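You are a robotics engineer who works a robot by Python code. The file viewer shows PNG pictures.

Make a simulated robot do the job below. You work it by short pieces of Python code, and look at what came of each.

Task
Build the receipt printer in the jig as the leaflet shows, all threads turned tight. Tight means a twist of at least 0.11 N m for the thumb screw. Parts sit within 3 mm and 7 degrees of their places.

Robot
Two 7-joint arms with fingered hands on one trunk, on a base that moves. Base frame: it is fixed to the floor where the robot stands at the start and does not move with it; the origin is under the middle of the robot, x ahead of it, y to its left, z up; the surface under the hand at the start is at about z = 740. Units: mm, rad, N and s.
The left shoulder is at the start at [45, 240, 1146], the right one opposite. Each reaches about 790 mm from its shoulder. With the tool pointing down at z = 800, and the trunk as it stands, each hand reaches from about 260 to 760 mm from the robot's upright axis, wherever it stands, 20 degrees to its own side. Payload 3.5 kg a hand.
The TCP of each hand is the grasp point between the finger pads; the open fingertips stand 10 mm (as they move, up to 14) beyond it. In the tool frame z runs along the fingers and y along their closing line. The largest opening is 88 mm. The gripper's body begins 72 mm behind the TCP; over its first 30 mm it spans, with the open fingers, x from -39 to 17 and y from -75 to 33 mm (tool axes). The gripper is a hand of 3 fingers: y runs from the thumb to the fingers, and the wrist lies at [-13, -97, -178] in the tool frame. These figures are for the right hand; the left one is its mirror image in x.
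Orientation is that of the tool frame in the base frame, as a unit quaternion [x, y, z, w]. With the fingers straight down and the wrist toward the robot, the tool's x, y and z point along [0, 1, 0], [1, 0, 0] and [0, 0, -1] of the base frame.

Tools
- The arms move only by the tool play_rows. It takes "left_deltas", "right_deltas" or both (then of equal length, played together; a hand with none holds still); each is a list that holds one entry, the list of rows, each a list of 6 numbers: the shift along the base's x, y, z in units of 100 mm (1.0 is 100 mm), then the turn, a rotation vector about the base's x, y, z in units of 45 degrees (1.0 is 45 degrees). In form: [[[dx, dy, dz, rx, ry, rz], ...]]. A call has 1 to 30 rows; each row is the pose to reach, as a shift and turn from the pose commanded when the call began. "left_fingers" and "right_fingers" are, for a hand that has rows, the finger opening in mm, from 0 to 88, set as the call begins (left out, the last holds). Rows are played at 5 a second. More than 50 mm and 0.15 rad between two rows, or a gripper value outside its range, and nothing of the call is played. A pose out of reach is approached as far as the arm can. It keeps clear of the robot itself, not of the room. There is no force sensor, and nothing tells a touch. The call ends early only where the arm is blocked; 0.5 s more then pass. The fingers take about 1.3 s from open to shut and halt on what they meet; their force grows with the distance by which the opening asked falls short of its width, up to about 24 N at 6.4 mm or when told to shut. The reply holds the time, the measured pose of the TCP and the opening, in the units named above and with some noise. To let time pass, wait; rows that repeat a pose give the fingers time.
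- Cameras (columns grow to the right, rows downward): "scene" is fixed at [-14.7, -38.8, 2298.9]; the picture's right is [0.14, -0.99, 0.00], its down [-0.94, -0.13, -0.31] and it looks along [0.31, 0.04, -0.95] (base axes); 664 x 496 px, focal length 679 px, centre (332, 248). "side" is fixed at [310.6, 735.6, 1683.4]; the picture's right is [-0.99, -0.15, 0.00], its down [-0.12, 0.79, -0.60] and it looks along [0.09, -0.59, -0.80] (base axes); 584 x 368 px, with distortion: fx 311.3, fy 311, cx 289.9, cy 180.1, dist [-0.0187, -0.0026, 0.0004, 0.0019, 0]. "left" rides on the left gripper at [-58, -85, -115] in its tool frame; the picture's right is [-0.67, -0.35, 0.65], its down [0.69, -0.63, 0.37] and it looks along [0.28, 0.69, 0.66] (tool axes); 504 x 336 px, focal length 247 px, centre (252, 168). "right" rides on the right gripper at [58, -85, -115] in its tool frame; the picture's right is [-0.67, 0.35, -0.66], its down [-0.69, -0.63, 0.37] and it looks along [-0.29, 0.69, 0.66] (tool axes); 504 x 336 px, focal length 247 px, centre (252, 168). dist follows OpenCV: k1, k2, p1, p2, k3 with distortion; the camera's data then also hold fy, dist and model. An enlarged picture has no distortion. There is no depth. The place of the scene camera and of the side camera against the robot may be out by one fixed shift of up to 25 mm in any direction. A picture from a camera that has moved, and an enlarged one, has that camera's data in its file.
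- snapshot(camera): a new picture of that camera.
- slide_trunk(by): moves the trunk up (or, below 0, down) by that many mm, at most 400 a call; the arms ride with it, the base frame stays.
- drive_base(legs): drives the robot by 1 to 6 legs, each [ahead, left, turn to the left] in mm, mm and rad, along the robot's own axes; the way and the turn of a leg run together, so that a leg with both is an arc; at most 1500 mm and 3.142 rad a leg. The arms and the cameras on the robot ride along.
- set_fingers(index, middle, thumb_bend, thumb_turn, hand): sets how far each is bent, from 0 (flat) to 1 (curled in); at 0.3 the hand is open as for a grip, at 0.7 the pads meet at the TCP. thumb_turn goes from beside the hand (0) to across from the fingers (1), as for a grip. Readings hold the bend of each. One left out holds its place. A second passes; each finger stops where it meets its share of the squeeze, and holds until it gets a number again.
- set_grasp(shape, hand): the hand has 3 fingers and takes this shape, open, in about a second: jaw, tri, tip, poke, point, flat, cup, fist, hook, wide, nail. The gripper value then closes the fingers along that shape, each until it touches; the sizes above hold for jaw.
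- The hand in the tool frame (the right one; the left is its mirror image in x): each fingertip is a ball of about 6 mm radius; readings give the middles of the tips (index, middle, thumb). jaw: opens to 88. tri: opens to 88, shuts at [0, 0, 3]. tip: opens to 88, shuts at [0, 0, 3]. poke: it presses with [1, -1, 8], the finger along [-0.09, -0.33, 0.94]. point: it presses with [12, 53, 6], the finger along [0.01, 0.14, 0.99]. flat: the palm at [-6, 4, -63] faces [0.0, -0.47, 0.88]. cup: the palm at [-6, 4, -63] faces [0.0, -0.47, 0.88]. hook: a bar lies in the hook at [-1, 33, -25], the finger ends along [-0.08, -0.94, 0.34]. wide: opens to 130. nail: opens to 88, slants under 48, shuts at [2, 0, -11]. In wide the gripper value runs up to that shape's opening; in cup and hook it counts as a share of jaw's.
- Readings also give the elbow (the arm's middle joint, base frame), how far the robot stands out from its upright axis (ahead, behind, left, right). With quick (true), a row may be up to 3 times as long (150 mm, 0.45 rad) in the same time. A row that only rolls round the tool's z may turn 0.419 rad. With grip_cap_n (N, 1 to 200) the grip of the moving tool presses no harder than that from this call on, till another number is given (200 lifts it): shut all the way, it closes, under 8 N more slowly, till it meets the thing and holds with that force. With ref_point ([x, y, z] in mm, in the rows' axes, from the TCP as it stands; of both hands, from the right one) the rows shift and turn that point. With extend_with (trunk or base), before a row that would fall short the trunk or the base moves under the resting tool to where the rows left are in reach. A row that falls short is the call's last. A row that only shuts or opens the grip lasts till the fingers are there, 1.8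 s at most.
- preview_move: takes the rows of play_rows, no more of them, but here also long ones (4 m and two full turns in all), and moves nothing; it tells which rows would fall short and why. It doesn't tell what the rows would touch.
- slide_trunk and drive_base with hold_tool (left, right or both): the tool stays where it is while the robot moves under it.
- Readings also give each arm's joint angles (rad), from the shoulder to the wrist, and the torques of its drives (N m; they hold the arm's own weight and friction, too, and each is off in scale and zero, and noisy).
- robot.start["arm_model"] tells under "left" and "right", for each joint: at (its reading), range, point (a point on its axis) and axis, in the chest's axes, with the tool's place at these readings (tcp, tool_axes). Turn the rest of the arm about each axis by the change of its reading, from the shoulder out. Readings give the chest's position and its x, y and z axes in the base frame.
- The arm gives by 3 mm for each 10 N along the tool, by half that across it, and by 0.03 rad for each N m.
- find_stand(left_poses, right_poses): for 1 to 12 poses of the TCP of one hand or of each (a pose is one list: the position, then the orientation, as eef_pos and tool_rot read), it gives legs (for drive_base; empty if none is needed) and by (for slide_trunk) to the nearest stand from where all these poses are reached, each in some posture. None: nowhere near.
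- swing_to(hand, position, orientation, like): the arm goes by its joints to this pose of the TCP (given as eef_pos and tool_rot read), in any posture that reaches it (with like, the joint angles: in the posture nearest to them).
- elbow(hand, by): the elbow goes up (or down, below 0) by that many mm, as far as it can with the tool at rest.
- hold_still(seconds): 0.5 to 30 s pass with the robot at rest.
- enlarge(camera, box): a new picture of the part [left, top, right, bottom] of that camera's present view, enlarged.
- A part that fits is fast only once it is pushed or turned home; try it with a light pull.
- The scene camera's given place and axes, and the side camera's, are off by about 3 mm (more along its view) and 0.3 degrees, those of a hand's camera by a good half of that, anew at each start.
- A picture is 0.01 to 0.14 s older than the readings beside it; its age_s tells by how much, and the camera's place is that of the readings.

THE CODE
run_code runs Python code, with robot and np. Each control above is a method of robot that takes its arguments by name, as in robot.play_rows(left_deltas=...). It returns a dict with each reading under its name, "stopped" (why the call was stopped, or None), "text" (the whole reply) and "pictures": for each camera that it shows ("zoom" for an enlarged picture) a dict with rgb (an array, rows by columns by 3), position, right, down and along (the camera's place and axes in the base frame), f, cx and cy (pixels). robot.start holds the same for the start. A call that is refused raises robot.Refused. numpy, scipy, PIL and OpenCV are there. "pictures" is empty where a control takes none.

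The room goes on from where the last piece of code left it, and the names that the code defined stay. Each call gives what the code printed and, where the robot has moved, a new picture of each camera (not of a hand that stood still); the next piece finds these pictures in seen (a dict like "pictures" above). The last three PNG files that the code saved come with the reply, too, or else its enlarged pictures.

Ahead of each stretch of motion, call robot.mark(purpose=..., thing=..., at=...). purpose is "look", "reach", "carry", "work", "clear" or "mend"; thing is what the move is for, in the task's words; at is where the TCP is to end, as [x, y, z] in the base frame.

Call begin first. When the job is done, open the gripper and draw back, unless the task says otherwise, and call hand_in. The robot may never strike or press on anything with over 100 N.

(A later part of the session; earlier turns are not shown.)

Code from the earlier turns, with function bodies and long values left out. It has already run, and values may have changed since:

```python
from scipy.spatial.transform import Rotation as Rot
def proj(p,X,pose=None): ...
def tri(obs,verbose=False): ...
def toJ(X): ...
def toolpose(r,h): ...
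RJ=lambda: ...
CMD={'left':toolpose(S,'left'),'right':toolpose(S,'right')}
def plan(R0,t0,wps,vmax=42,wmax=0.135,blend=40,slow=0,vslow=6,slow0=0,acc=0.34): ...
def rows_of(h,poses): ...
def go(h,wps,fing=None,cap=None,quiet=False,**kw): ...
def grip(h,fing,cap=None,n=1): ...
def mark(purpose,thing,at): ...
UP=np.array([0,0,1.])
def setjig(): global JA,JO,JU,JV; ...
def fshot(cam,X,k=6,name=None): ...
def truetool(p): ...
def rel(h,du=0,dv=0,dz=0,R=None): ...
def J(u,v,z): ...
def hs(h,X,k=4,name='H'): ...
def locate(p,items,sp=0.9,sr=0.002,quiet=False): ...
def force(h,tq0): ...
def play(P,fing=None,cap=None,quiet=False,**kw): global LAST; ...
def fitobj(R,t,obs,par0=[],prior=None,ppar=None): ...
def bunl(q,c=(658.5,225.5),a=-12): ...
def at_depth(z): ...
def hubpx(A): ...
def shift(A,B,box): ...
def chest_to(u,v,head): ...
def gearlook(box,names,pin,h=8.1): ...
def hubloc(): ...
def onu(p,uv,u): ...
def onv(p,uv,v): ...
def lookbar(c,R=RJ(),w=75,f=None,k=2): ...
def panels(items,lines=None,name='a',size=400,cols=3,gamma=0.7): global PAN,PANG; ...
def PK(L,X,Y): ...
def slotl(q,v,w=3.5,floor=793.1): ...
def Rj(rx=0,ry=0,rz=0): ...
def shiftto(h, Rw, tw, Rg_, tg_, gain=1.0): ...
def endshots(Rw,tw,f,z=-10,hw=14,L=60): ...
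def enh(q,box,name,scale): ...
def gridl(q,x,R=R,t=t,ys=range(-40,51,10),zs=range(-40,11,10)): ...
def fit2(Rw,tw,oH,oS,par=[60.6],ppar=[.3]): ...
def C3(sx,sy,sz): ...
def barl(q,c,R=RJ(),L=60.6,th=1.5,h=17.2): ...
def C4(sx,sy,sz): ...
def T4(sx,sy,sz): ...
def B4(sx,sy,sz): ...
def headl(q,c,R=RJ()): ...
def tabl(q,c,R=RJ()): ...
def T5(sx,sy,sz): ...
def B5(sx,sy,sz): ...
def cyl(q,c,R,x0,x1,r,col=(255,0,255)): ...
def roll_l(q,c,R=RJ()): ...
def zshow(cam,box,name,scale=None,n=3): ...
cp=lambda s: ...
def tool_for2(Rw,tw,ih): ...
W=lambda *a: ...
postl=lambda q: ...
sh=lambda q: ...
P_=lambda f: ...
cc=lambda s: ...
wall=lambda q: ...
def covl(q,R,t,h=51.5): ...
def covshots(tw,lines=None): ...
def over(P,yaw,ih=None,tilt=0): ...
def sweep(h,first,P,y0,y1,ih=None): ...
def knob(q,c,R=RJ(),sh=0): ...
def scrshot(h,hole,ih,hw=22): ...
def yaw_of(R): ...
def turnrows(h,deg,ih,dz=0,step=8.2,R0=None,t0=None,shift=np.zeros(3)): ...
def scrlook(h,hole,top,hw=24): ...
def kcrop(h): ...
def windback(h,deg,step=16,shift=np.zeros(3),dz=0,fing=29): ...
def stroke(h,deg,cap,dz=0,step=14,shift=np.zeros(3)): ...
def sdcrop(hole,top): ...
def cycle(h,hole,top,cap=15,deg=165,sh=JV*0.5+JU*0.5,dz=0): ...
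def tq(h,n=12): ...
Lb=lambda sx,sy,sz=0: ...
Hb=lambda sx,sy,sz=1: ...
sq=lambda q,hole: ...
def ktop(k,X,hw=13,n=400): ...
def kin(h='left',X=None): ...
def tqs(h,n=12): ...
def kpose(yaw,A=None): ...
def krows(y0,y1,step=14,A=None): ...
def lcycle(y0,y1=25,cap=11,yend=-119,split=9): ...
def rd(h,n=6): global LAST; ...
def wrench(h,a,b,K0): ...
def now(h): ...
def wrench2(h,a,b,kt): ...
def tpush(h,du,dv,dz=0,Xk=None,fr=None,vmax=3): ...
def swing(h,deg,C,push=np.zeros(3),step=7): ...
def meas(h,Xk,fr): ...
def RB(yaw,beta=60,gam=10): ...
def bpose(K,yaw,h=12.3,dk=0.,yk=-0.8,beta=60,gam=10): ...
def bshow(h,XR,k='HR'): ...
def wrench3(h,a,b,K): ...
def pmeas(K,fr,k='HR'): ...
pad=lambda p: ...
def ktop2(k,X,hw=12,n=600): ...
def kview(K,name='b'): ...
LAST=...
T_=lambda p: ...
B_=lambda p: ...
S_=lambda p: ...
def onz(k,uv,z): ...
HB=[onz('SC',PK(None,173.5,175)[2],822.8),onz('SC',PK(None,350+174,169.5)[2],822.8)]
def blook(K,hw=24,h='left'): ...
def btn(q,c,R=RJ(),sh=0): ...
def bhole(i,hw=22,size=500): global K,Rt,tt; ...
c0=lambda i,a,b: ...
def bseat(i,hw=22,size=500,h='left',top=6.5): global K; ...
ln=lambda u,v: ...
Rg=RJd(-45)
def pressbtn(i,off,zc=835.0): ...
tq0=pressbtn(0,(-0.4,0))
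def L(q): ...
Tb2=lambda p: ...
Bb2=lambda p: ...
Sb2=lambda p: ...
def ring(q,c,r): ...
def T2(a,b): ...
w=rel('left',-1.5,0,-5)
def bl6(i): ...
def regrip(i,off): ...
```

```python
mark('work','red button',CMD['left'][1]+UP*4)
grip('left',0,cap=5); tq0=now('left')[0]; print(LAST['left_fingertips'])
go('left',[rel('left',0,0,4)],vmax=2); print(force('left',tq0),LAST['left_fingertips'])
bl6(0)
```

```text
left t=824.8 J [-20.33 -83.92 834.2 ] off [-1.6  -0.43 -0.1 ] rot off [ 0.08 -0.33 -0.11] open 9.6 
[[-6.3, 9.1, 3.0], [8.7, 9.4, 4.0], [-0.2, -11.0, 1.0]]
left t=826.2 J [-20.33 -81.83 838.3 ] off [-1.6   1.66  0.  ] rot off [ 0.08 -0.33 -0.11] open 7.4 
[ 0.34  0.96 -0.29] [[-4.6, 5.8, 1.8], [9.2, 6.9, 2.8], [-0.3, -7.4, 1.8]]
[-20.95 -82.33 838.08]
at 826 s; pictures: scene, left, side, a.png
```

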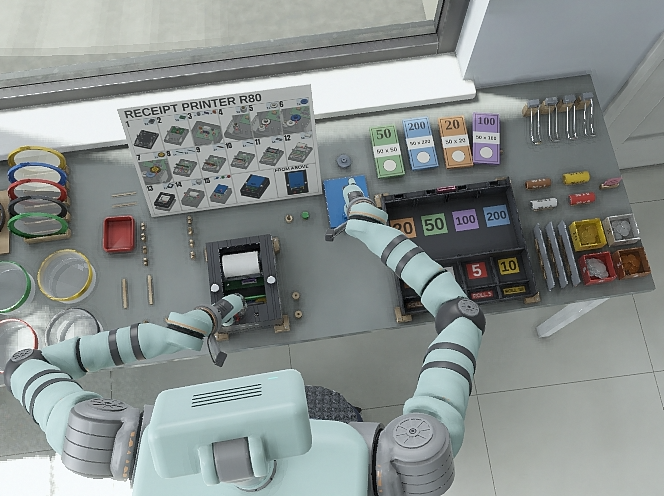

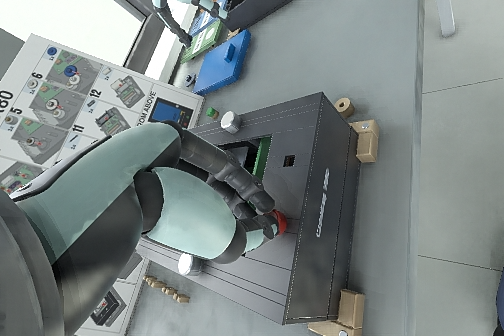

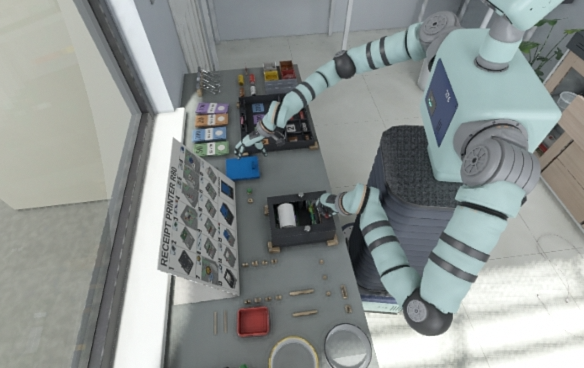

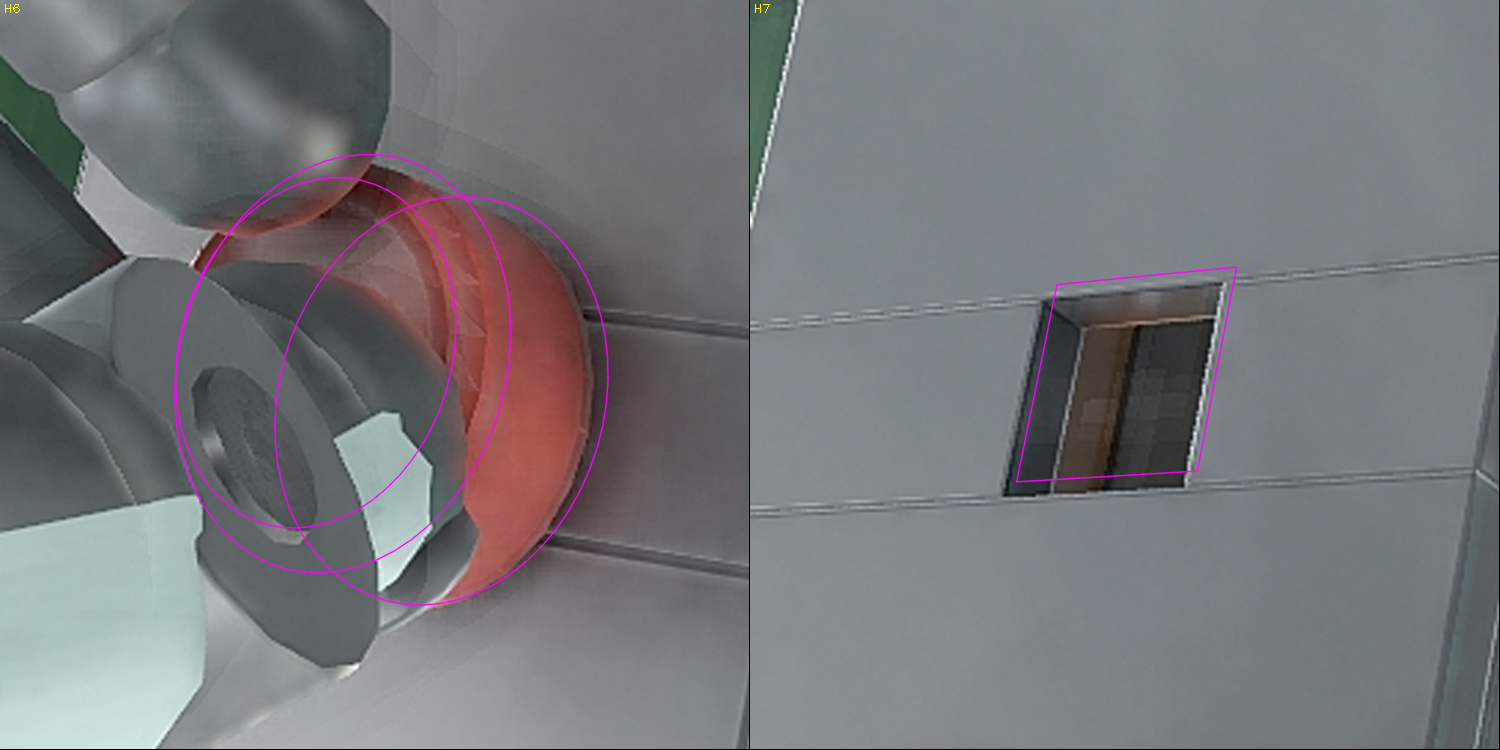

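```python
BG=J(160.3,160.7,756.2)
tg=J(163.5,160.2,756.2)
c=CMD['left'][1]
wp=[(c+UP*34+JV*8+JU*5,Rg,22),(J(150,143,866),Rg,45),(tg+UP*30,Rg,15),(tg,Rg)]
ps=plan(*CMD['left'],wp,vmax=38,slow=14,vslow=7)
r=robot.preview_move(left_deltas=[rows_of('left',ps)]); print(len(ps),r['text'][:400]); print(np.array([toJ(p[0]) for p in ps]))
```

```text
15 every row is in reach
left fingertips at the last pose, as now bent (base frame): [[574.0, 102.0, 753.0], [582.0, 113.0, 752.0], [565.0, 112.0, 754.0]]
[[-17.72 -81.87 845.17]
 [-14.07 -76.26 863.79]
 [  3.75 -52.15 871.63]
 [ 26.39 -21.94 870.76]
 [ 49.03   8.27 869.88]
 [ 71.67  38.47 869.01]
 [ 94.31  68.68 868.14]
 [116.95  98.89 867.27]
 [139.25 128.61 862.33]
 [154.69 148.94 835.83]
 [160.8  156.76 802.15]
 [163.32 159.97 779.36]
 [163.5  160.2  768.6 ]
 [163.5  160.2  761.65]
 [163.5  160.2  756.2 ]]
at 826 s; pictures: scene, side
```

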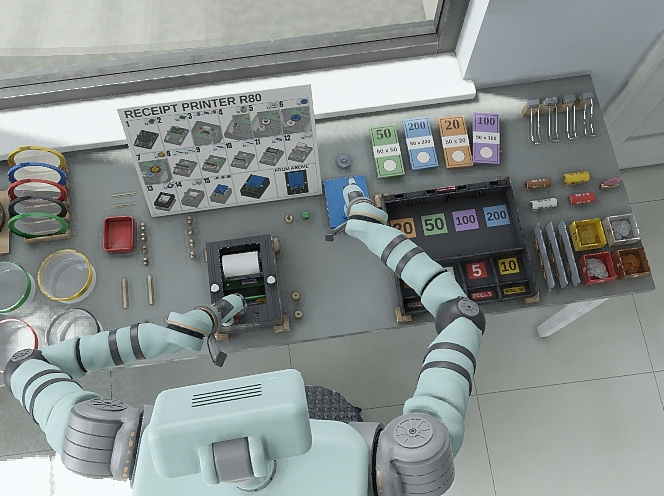

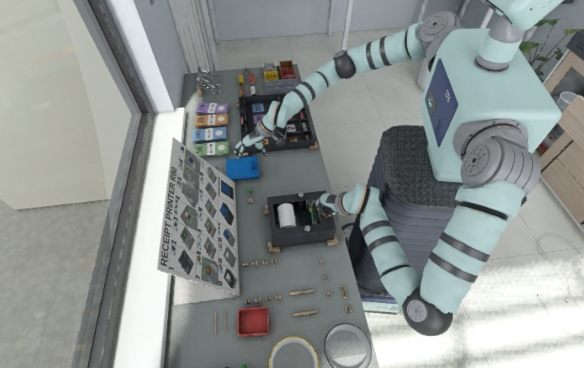

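```python
mark('reach','green button',tg)
play({'left':ps},{'left':28},cap=200)
blook(BG); print(LAST['left_fingertips'])
```

```text
left t=831.1 J [162.69 160.99 754.3 ] off [-0.81  0.79 -1.9 ] rot off [ 0.08 -0.33 -0.11] open 27.2 
tool [161.76 161.17 754.44] K in tool [ 0.69 -1.35 -1.77]
[[-5.2, 20.5, 3.1], [8.8, 20.1, 4.0], [0.1, -20.9, 2.5]]
at 831 s; pictures: scene, left, side, a.png
```

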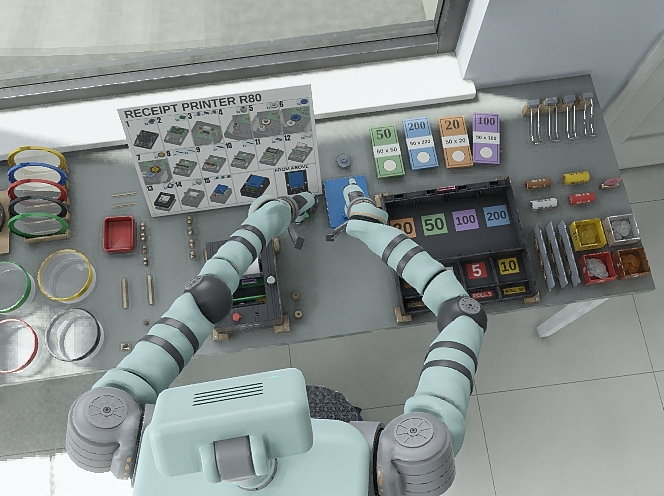

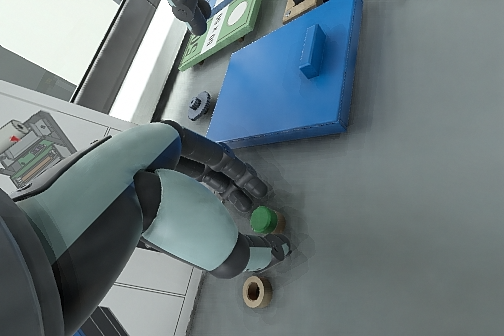

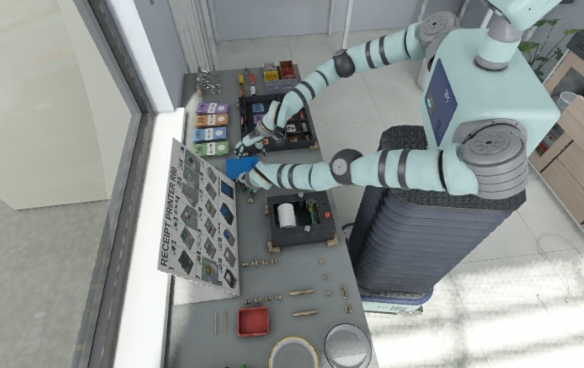

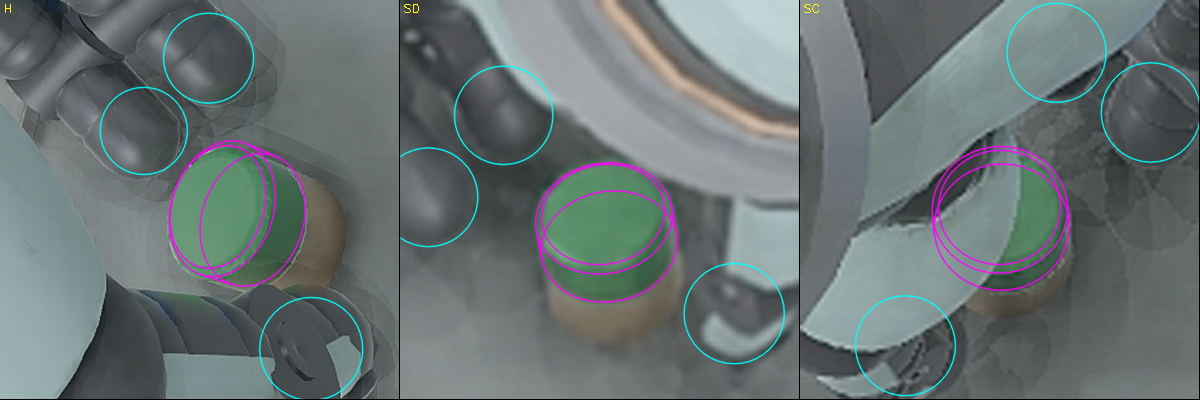

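```python
mark('reach','green button',rel('left',0,0,1.2)[0])
play({'left':[rel('left',0,0,1.2)]*2+[rel('left',0,0,1.2)]},{'left':0},cap=5)
print(LAST['left_fingertips'])
if LAST['left_opening']>14: grip('left',0,cap=5); print(LAST['left_fingertips'])
blook(BG)
```

```text
left t=833.0 J [161.61 162.26 757.2 ] off [-1.89  2.06 -0.2 ] rot off [ 0.06 -0.22  0.4 ] open 7.1 
[[-5.2, 7.9, 4.1], [9.1, 8.7, 3.1], [-0.1, -13.8, 2.5]]
tool [161.77 162.33 756.82] K in tool [-0.09 -2.2   0.61]
at 833 s; pictures: scene, left, side, a.png
```

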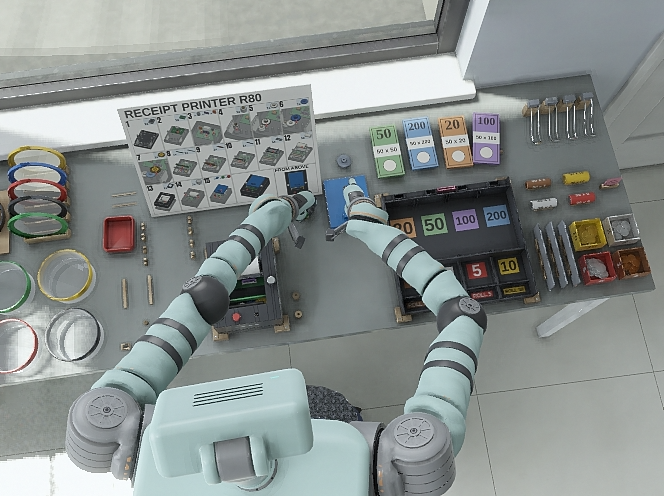

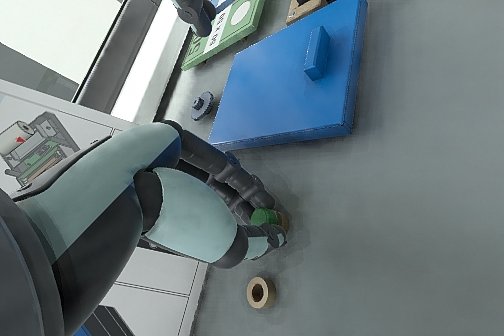

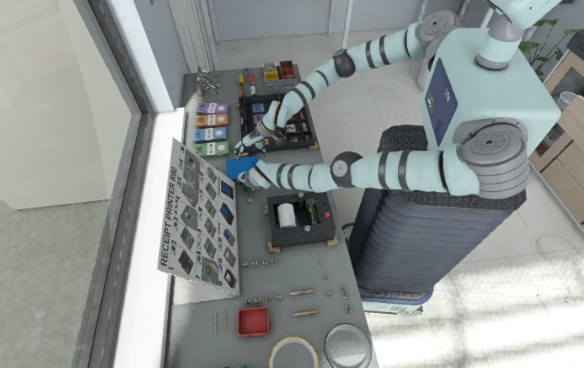

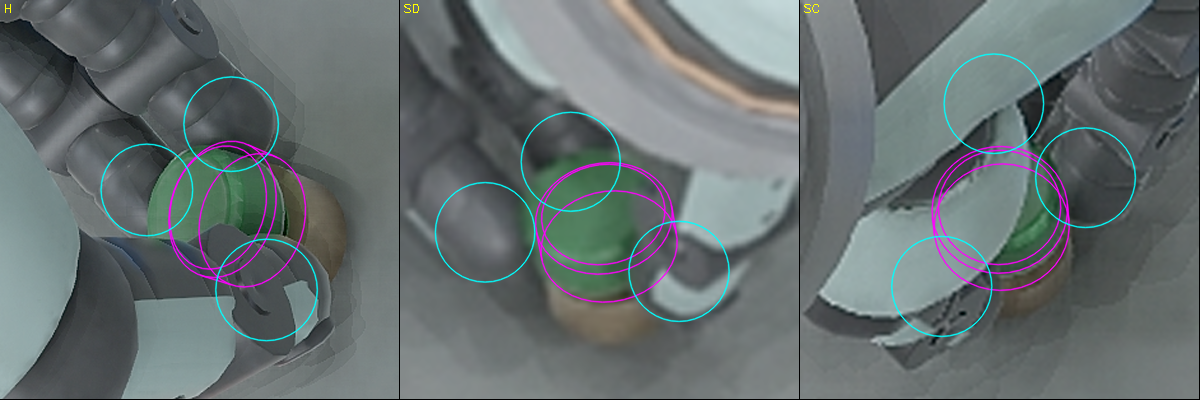

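```python
K=BG+JV*1.8+UP*1
hs('left',K,6,'H'); fshot('side',K,6,name='SD'); fshot('scene',K,6,name='SC')
panels([(k_,K-UP*3,18) for k_ in('H','SD','SC')],size=500,name='b',gamma=0.6)
```

```text
at 833 s; pictures: b.png
```

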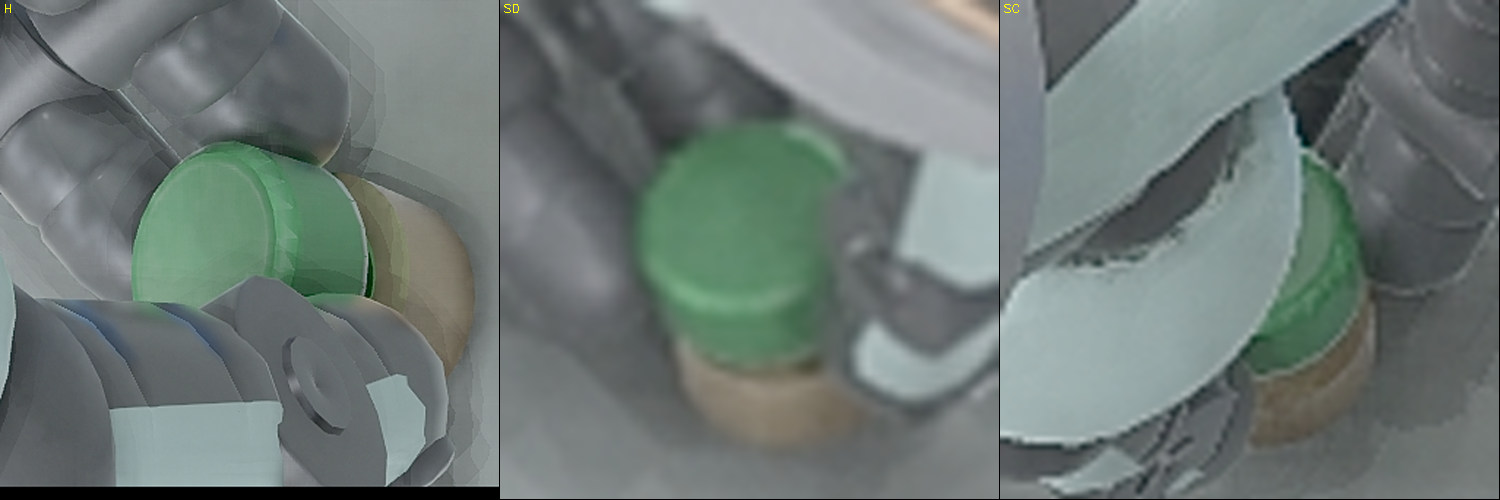

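```python
Tb=('c',6.66,0); Sb=('c',8.0,-1.5); Bb=('c',8.0,-7.9)
obs=[PK(Tb,272,225),PK(Tb,262,185),PK(Tb,225,157),PK(Tb,180,178),PK(Tb,143,245),PK(Tb,266,268),
     PK(Bb,368,255),PK(Bb,358,207),PK(Bb,333,174),PK(Bb,364,292),PK(Sb,133,265),PK(Sb,232,141),PK(Sb,155,195),
     PK(Sb,765,121),PK(Sb,638,228),PK(Sb,675,155),PK(Sb,845,160),PK(Bb,755,368),PK(Bb,690,340),PK(Bb,810,352),
     PK(Sb,1358,240),PK(Sb,1335,175),PK(Bb,1262,378),PK(Bb,1335,340),PK(Bb,1362,285)]
Rb,tb=fitobj(RJ(),K,obs,par0=[],prior=[3,3,3,.3,.3,.001])
def btn(q,c,R=RJ(),sh=0):
    A=np.linspace(0,2*np.pi,60)
    return [proj(q,c+np.stack([r*np.cos(A),r*np.sin(A),0*A+z],1)@R.T) for r,z in([(6.66,0),(8,-1.5),(8,-7.9)]+([(3.7,-8-sh)] if sh else []))]
panels([(k_,K-UP*3,18) for k_ in('H','SD','SC')],lines=lambda q: btn(q,tb,Rb,5),size=500,name='a',gamma=0.6)
```

```text
res/sigma [ 0.2  0.2 -1.9 -5.2 -3.6 -0.9  0.1 -0.8 -1.8  0.1  2.9 -1.6  1.7  2.6  1.9  3.  -0.3 -0.7 -1.4 -2.3  3.7  2.7  0.3  1.6  2.5] par []
J [159.08 161.9  759.67] rot [-5.43 -2.91 -0.  ]
at 833 s; pictures: a.png
```

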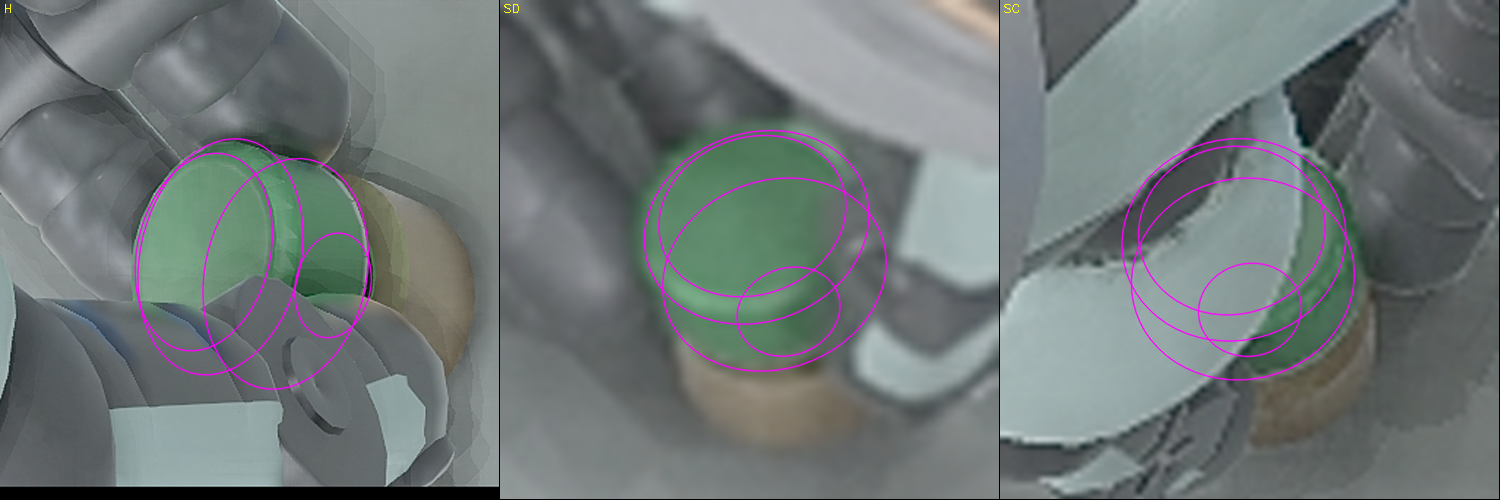

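```python
w=rel('left',1.3,-1.3,-0.5)
mark('mend','green button',w[0])
play({'left':[rel('left',0,0,0),rel('left',0.7,-0.7,-0.3),w]},{'left':22},cap=200)
blook(BG); print(LAST['left_fingertips'])
```

```text
left t=835.0 J [164.78 161.   755.9 ] off [-0.02  2.1  -1.  ] rot off [ 0.06 -0.22  0.4 ] open 22.8 
tool [163.79 161.28 756.93] K in tool [ 2.08 -2.86  0.72]
[[-5.5, 16.8, 3.2], [9.5, 17.4, 3.1], [-0.2, -17.8, 1.5]]
at 835 s; pictures: scene, left, side, a.png
```

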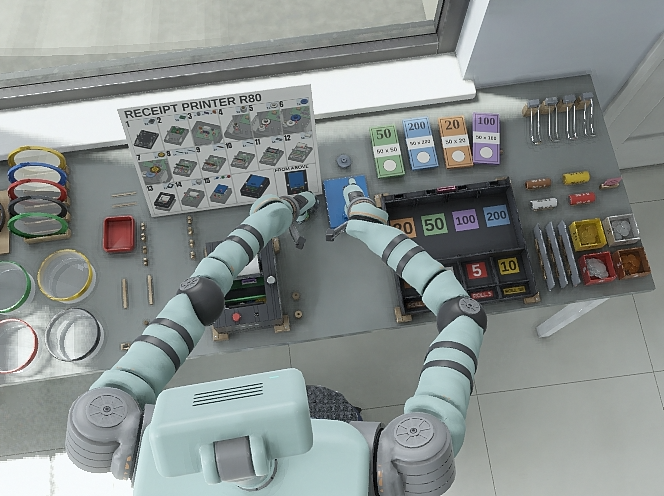

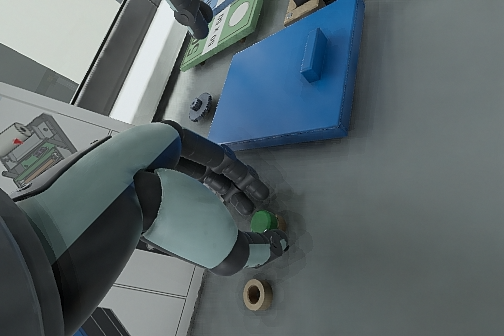

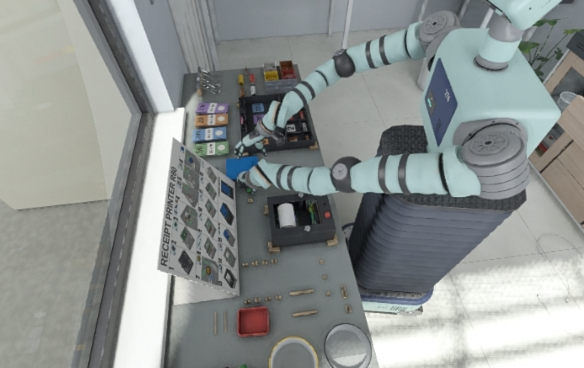

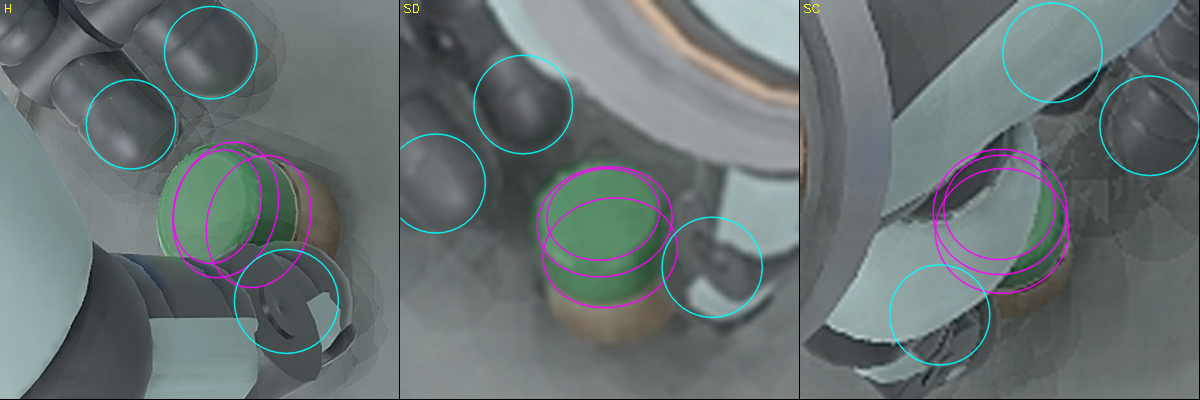

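```python
mark('reach','green button',CMD['left'][1])
grip('left',0,cap=5); print(LAST['left_fingertips'])
K=BG
hs('left',K,6,'H'); fshot('side',K,6,name='SD'); fshot('scene',K,6,name='SC'); print(toJ(truetool('H')[1]))
panels([(k_,K-UP*3,18) for k_ in('H','SD','SC')],lines=lambda q: btn(q,K),size=500,name='b',gamma=0.6)
```

```text
left t=836.4 J [164.78 161.   756.  ] off [-0.02  2.1  -0.9 ] rot off [ 0.06 -0.22  0.4 ] open 9.8 
[[-4.8, 6.1, 3.3], [8.6, 8.4, 3.9], [-0.1, -16.0, 2.2]]
[163.81 161.28 757.04]
at 836 s; pictures: scene, left, side, b.png
```

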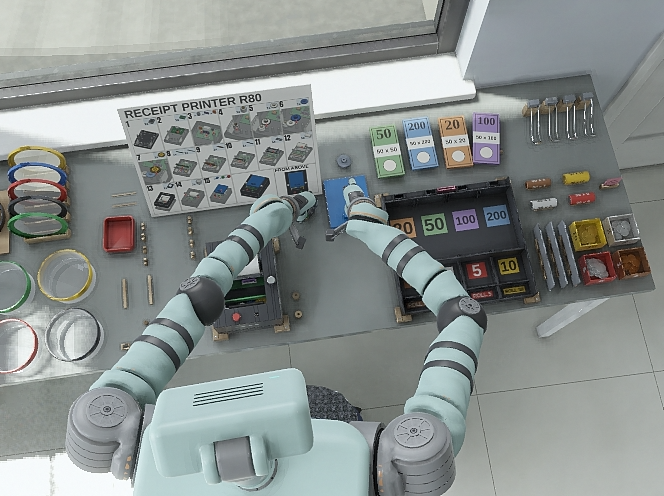

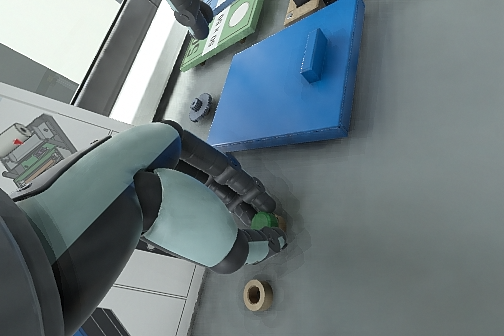

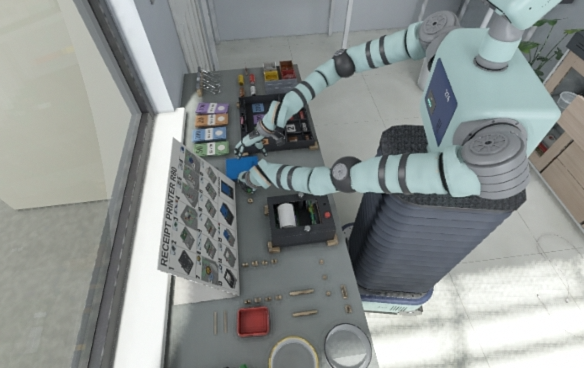

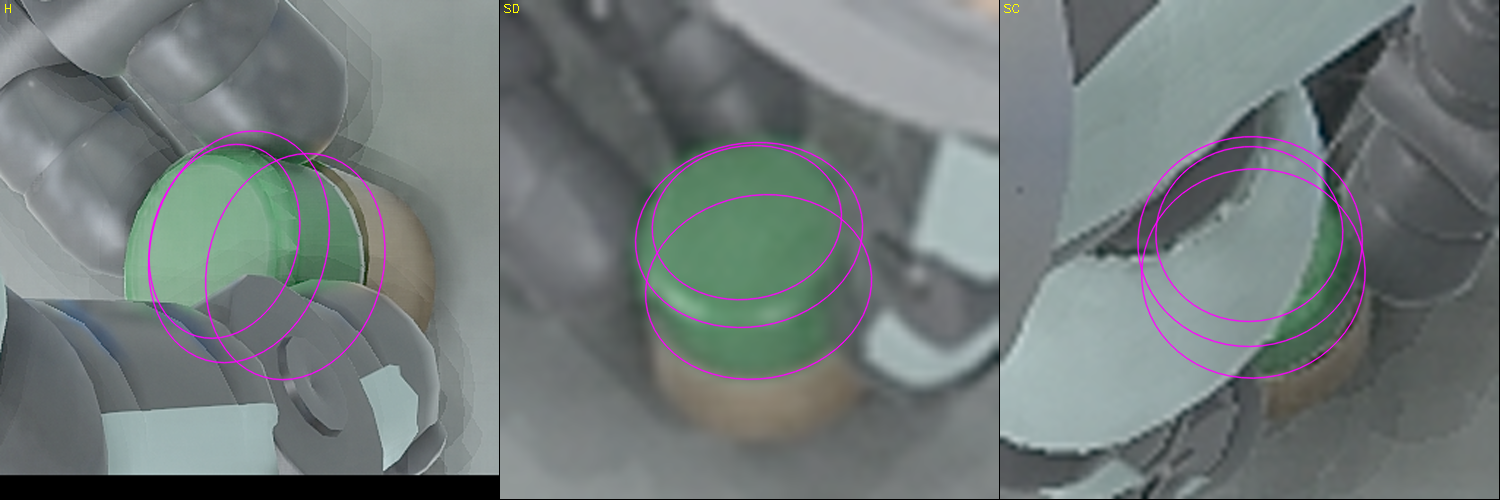

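```python
mark('carry','green button',HB[1]+UP*22)
go('left',[rel('left',0,0,24)],vmax=8,slow0=0)
print(LAST['left_fingertips'])
R_,t_=toolpose(LAST,'left'); K=t_+R_@np.array([2,-3.5,0])
hs('left',K,6,'H'); fshot('side',K,6,name='SD'); fshot('scene',K,6,name='SC'); Rt,tt=truetool('H'); print(toJ(tt))
K=tt+Rt@np.array([2,-3,0])
panels([(k_,K-UP*3,18) for k_ in('H','SD','SC')],size=500,name='b',gamma=0.6)
```

```text
left t=838.8 J [163.67 158.3  780.4 ] off [-1.13 -0.6  -0.5 ] rot off [-0.08 -0.14 -0.11] open 9.7 
[[-4.8, 6.1, 3.3], [9.3, 7.8, 2.4], [-0.1, -16.0, 2.2]]
[163.3  158.32 780.07]
at 839 s; pictures: scene, left, side, b.png
```

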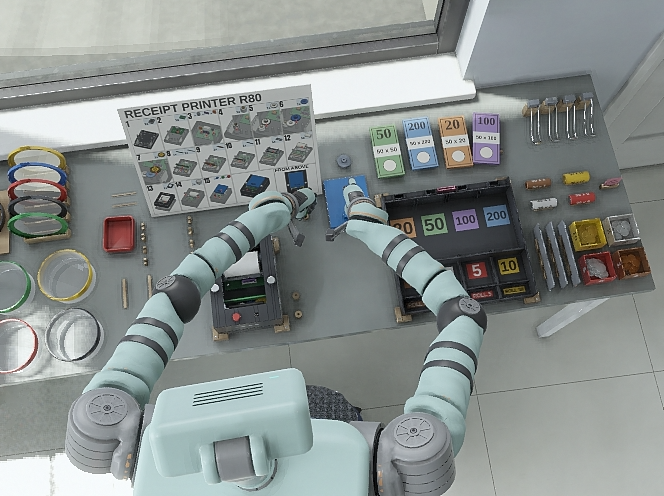

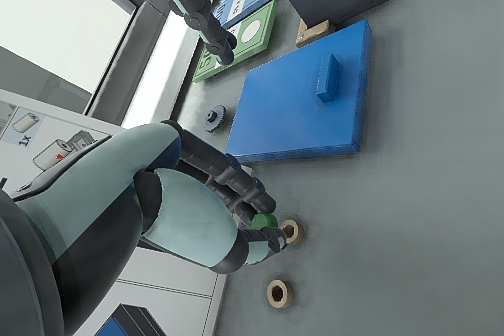

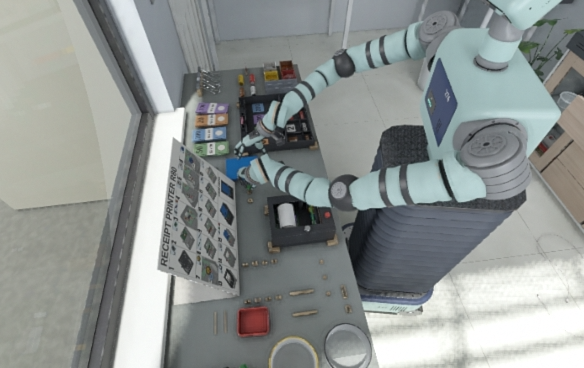

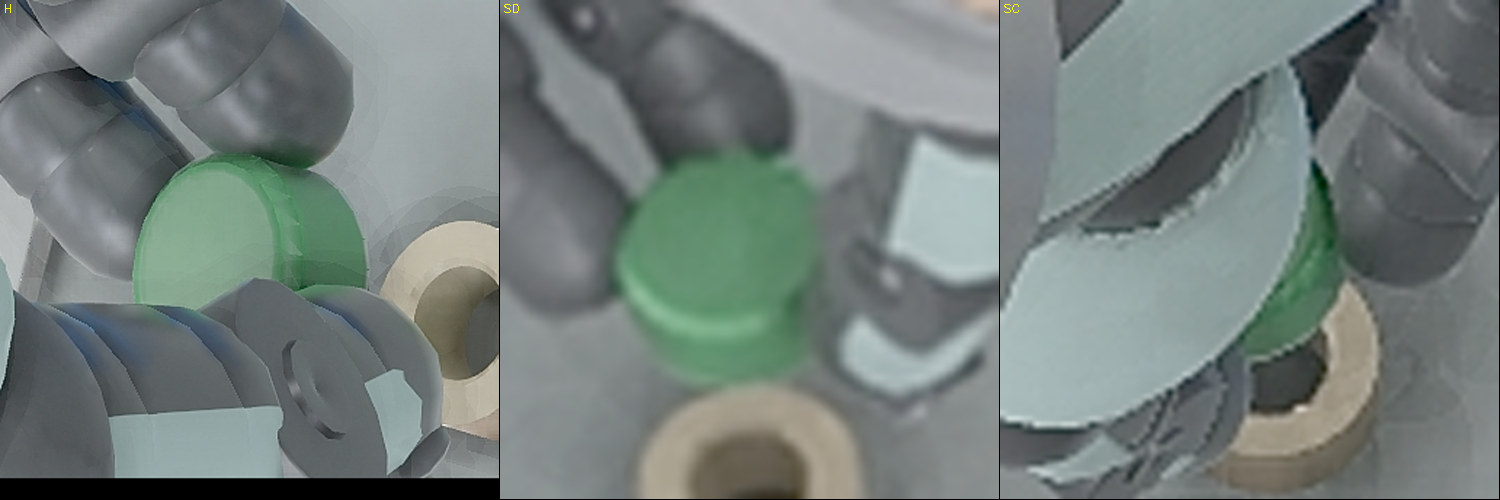

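```python
obs=[PK(Tb,275,235),PK(Tb,264,192),PK(Tb,227,165),PK(Tb,182,186),PK(Tb,145,255),PK(Tb,272,268),
     PK(Bb,367,262),PK(Bb,355,212),PK(Bb,328,180),PK(Sb,134,275),PK(Sb,235,152),PK(Sb,157,200),
     PK(Sb,740,152),PK(Sb,617,255),PK(Sb,655,180),PK(Sb,810,180),PK(Bb,725,385),PK(Bb,660,360),PK(Bb,795,360),
     PK(Sb,1336,235),PK(Sb,1315,170),PK(Bb,1255,358),PK(Bb,1315,325),PK(Bb,1340,275)]
Rb,tb=fitobj(RJ(),K,obs,par0=[],prior=[3,3,3,.3,.3,.001])
IHB=(Rt.T@Rb,Rt.T@(tb-tt)); print(IHB[1])
panels([(k_,K-UP*3,18) for k_ in('H','SD','SC')],lines=lambda q: btn(q,tb,Rb,5),size=500,name='a',gamma=0.6)
```

```text
res/sigma [ 0.1  0.5 -0.5 -4.7 -4.9 -0.4  0.3  0.   0.1  1.5 -1.6  1.8  2.6  2.3  3.8 -0.5 -2.5 -0.7 -5.5 -0.5 -0.5 -2.4 -1.7 -0.8] par []
J [158.27 158.62 780.53] rot [-3.85 -0.95 -0.  ]
[ 3.77 -3.34 -0.48]
at 839 s; pictures: a.png
```

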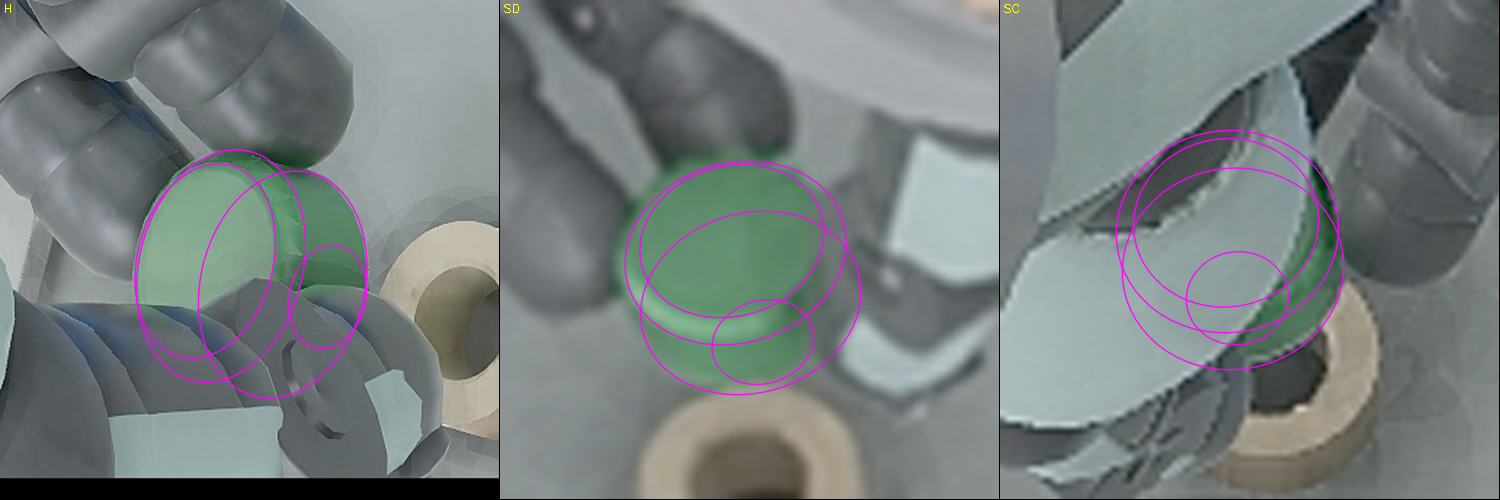

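```python
IHB=(Rg.T@Rot.from_rotvec(RJ()@np.radians([-2,-1,0])).as_matrix()@RJ(),np.array([3.4,-3.1,-0.8]))
tg=HB[1]+UP*22.5-Rg@IHB[1]+JU*1.2-JV*1.0
mark('carry','green button',tg)
wp=[(J(150,143,872),Rg,45),(tg+UP*26+JV*18+JU*10,Rg,25),(tg,Rg)]
go('left',wp,vmax=36,slow=10,vslow=8)
bhole(1)
```

```text
left t=842.9 J [ 27.84 -84.4  843.2 ] off [-0.35 -0.08 -1.3 ] rot off [ 0.06 -0.22 -0.11] open 10.2 
button top [ 23.37 -84.48 845.05] hole [ 22.4  -83.11 822.8 ]
at 843 s; pictures: scene, left, side, a.png, b.png
```

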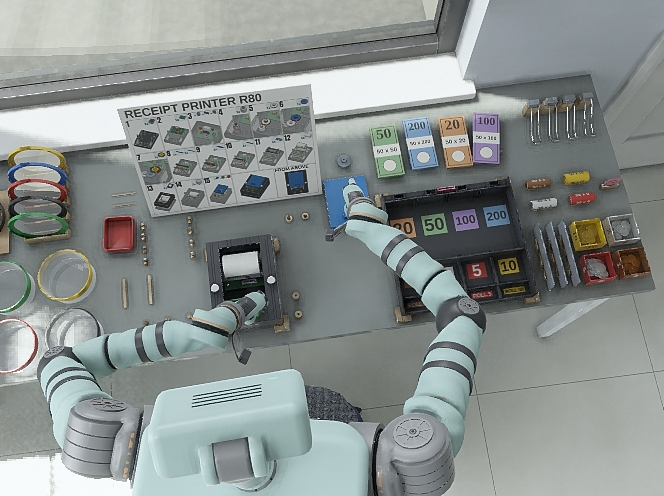

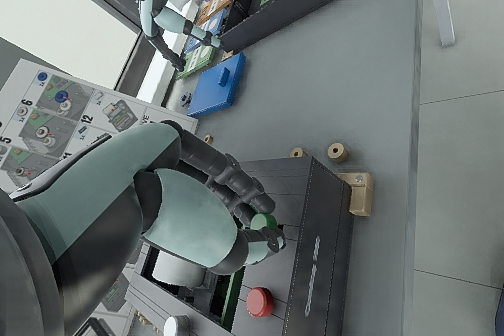

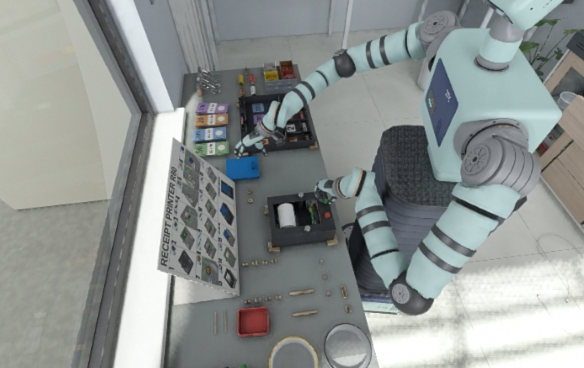

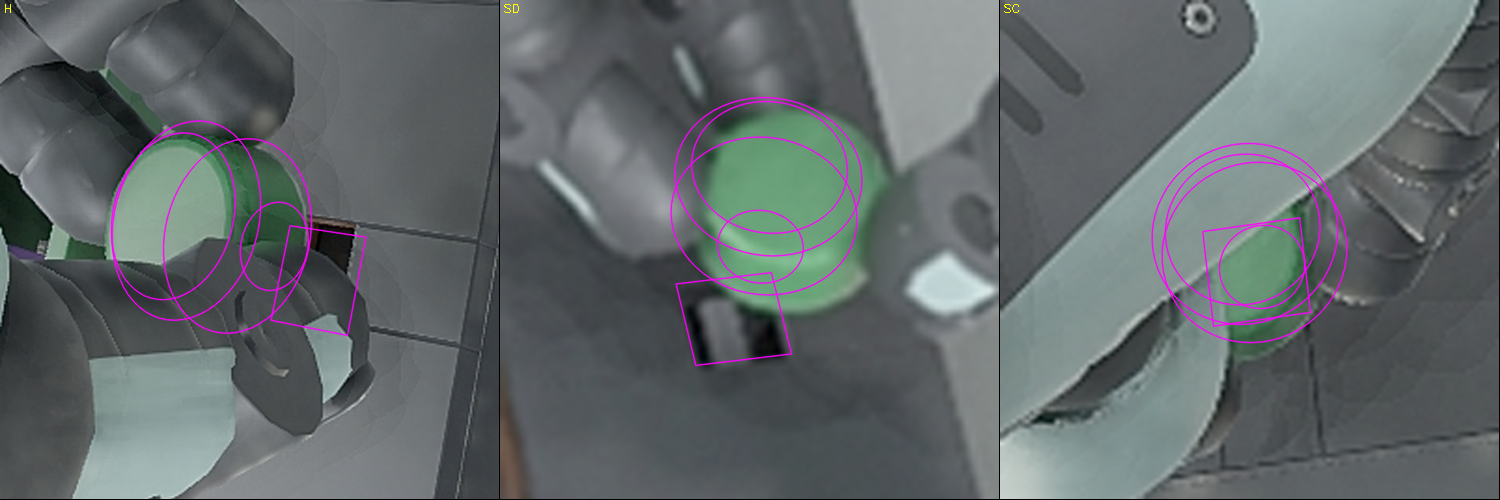

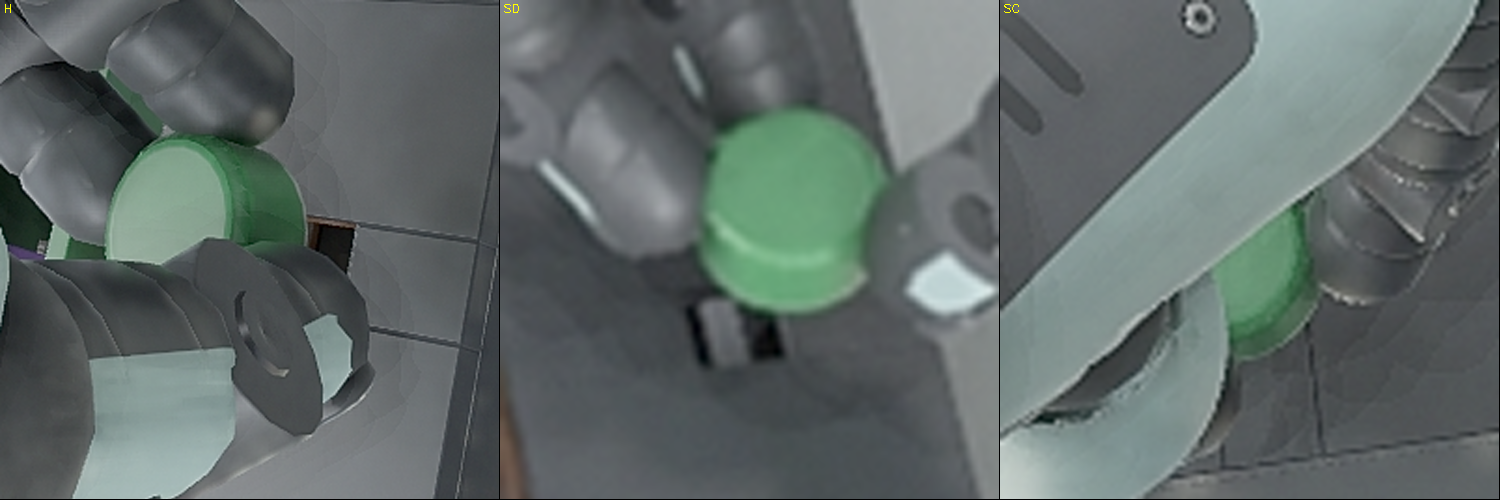

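```python
obs=[PK(Tb,227,205),PK(Tb,215,165),PK(Tb,185,143),PK(Tb,142,162),PK(Tb,114,220),
     PK(Bb,307,225),PK(Bb,295,180),PK(Bb,268,153),PK(Sb,106,232),PK(Sb,195,133),PK(Sb,128,168),
     PK(Sb,800,108),PK(Sb,706,185),PK(Sb,732,131),PK(Sb,868,135),PK(Sb,887,172),PK(Bb,795,314),PK(Bb,728,287),PK(Bb,850,295),PK(Bb,700,240),
     PK(Sb,1310,250),PK(Bb,1243,359),PK(Bb,1297,332),PK(Bb,1318,280),PK(Tb,1235,320),PK(Tb,1282,298),PK(Tb,1299,255)]
it=[(c0(1,1,-1),PK(None,356,225)[2])]
locate('H',it,sp=1.5)
Rb,tb=fitobj(Rt@IHB[0],K,obs,par0=[],prior=[3,3,3,.1,.1,.001])
Rb2,tb2=fitobj(Rt@IHB[0],K,obs[11:],par0=[],prior=[3,3,3,.05,.05,.001])
panels([(k_,(K+HB[1])/2,22) for k_ in('H','SD','SC')],lines=lambda q: btn(q,tb,Rb,sh=4.5)+[proj(q,np.array([c0(1,a,b) for a,b in((-1,-1),(1,-1),(1,1),(-1,1),(-1,-1))]))],size=500,name='a')
```

```text
perr [-0.75 -0.72 -0.62] [0.01 0.02 0.01] res [0. 0.]
res/sigma [-1.3  0.3  1.8 -1.3 -3.8 -0.5  0.6  1.2  1.6 -0.3  2.9  0.3 -1.6 -1.   1.4  0.3  2.5  1.   1.2 -0.  -1.5 -1.7 -1.  -2.2 -1.4  1.3  1. ] par []
J [ 21.26 -86.32 845.85] rot [-2.69 -2.02 -0.11]
res/sigma [ 1.2 -1.1 -0.2  1.6  0.   2.1  0.8  0.4  0.2 -0.8 -1.4  0.2 -0.4 -1.5  1.4  1.5] par []
J [ 21.12 -86.4  846.08] rot [-1.95  0.53 -0.08]
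at 843 s; pictures: a.png
```

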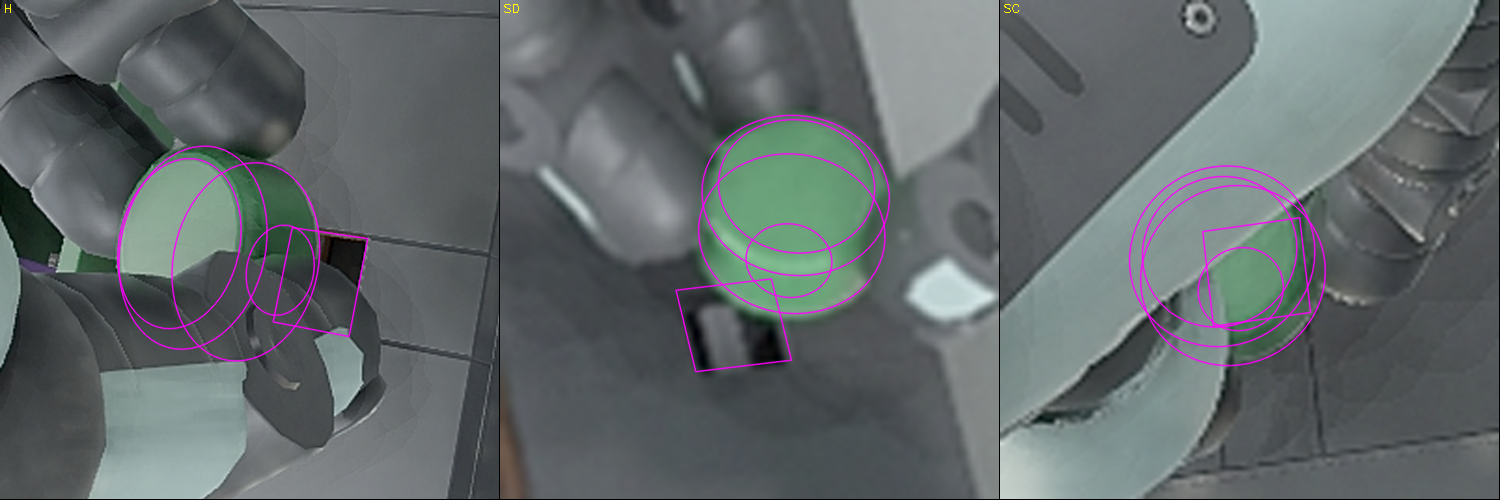

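```python
Rt,tt=truetool('H'); IHB=(Rt.T@Rb,Rt.T@(tb-tt)); print(IHB[1])
w=rel('left',1.0,3.5,-7.3)
mark('carry','green button',w[0])
go('left',[w],vmax=4)
bhole(1)
```

```text
[ 3.56 -4.81 -2.26]
left t=844.1 J [ 27.3  -80.27 836.7 ] off [-1.9   0.54 -0.5 ] rot off [ 0.06 -0.22 -0.11] open 10.2 
button top [ 20.84 -81.54 838.57] hole [ 22.4  -83.11 822.8 ]
at 844 s; pictures: scene, left, side, a.png, b.png
```

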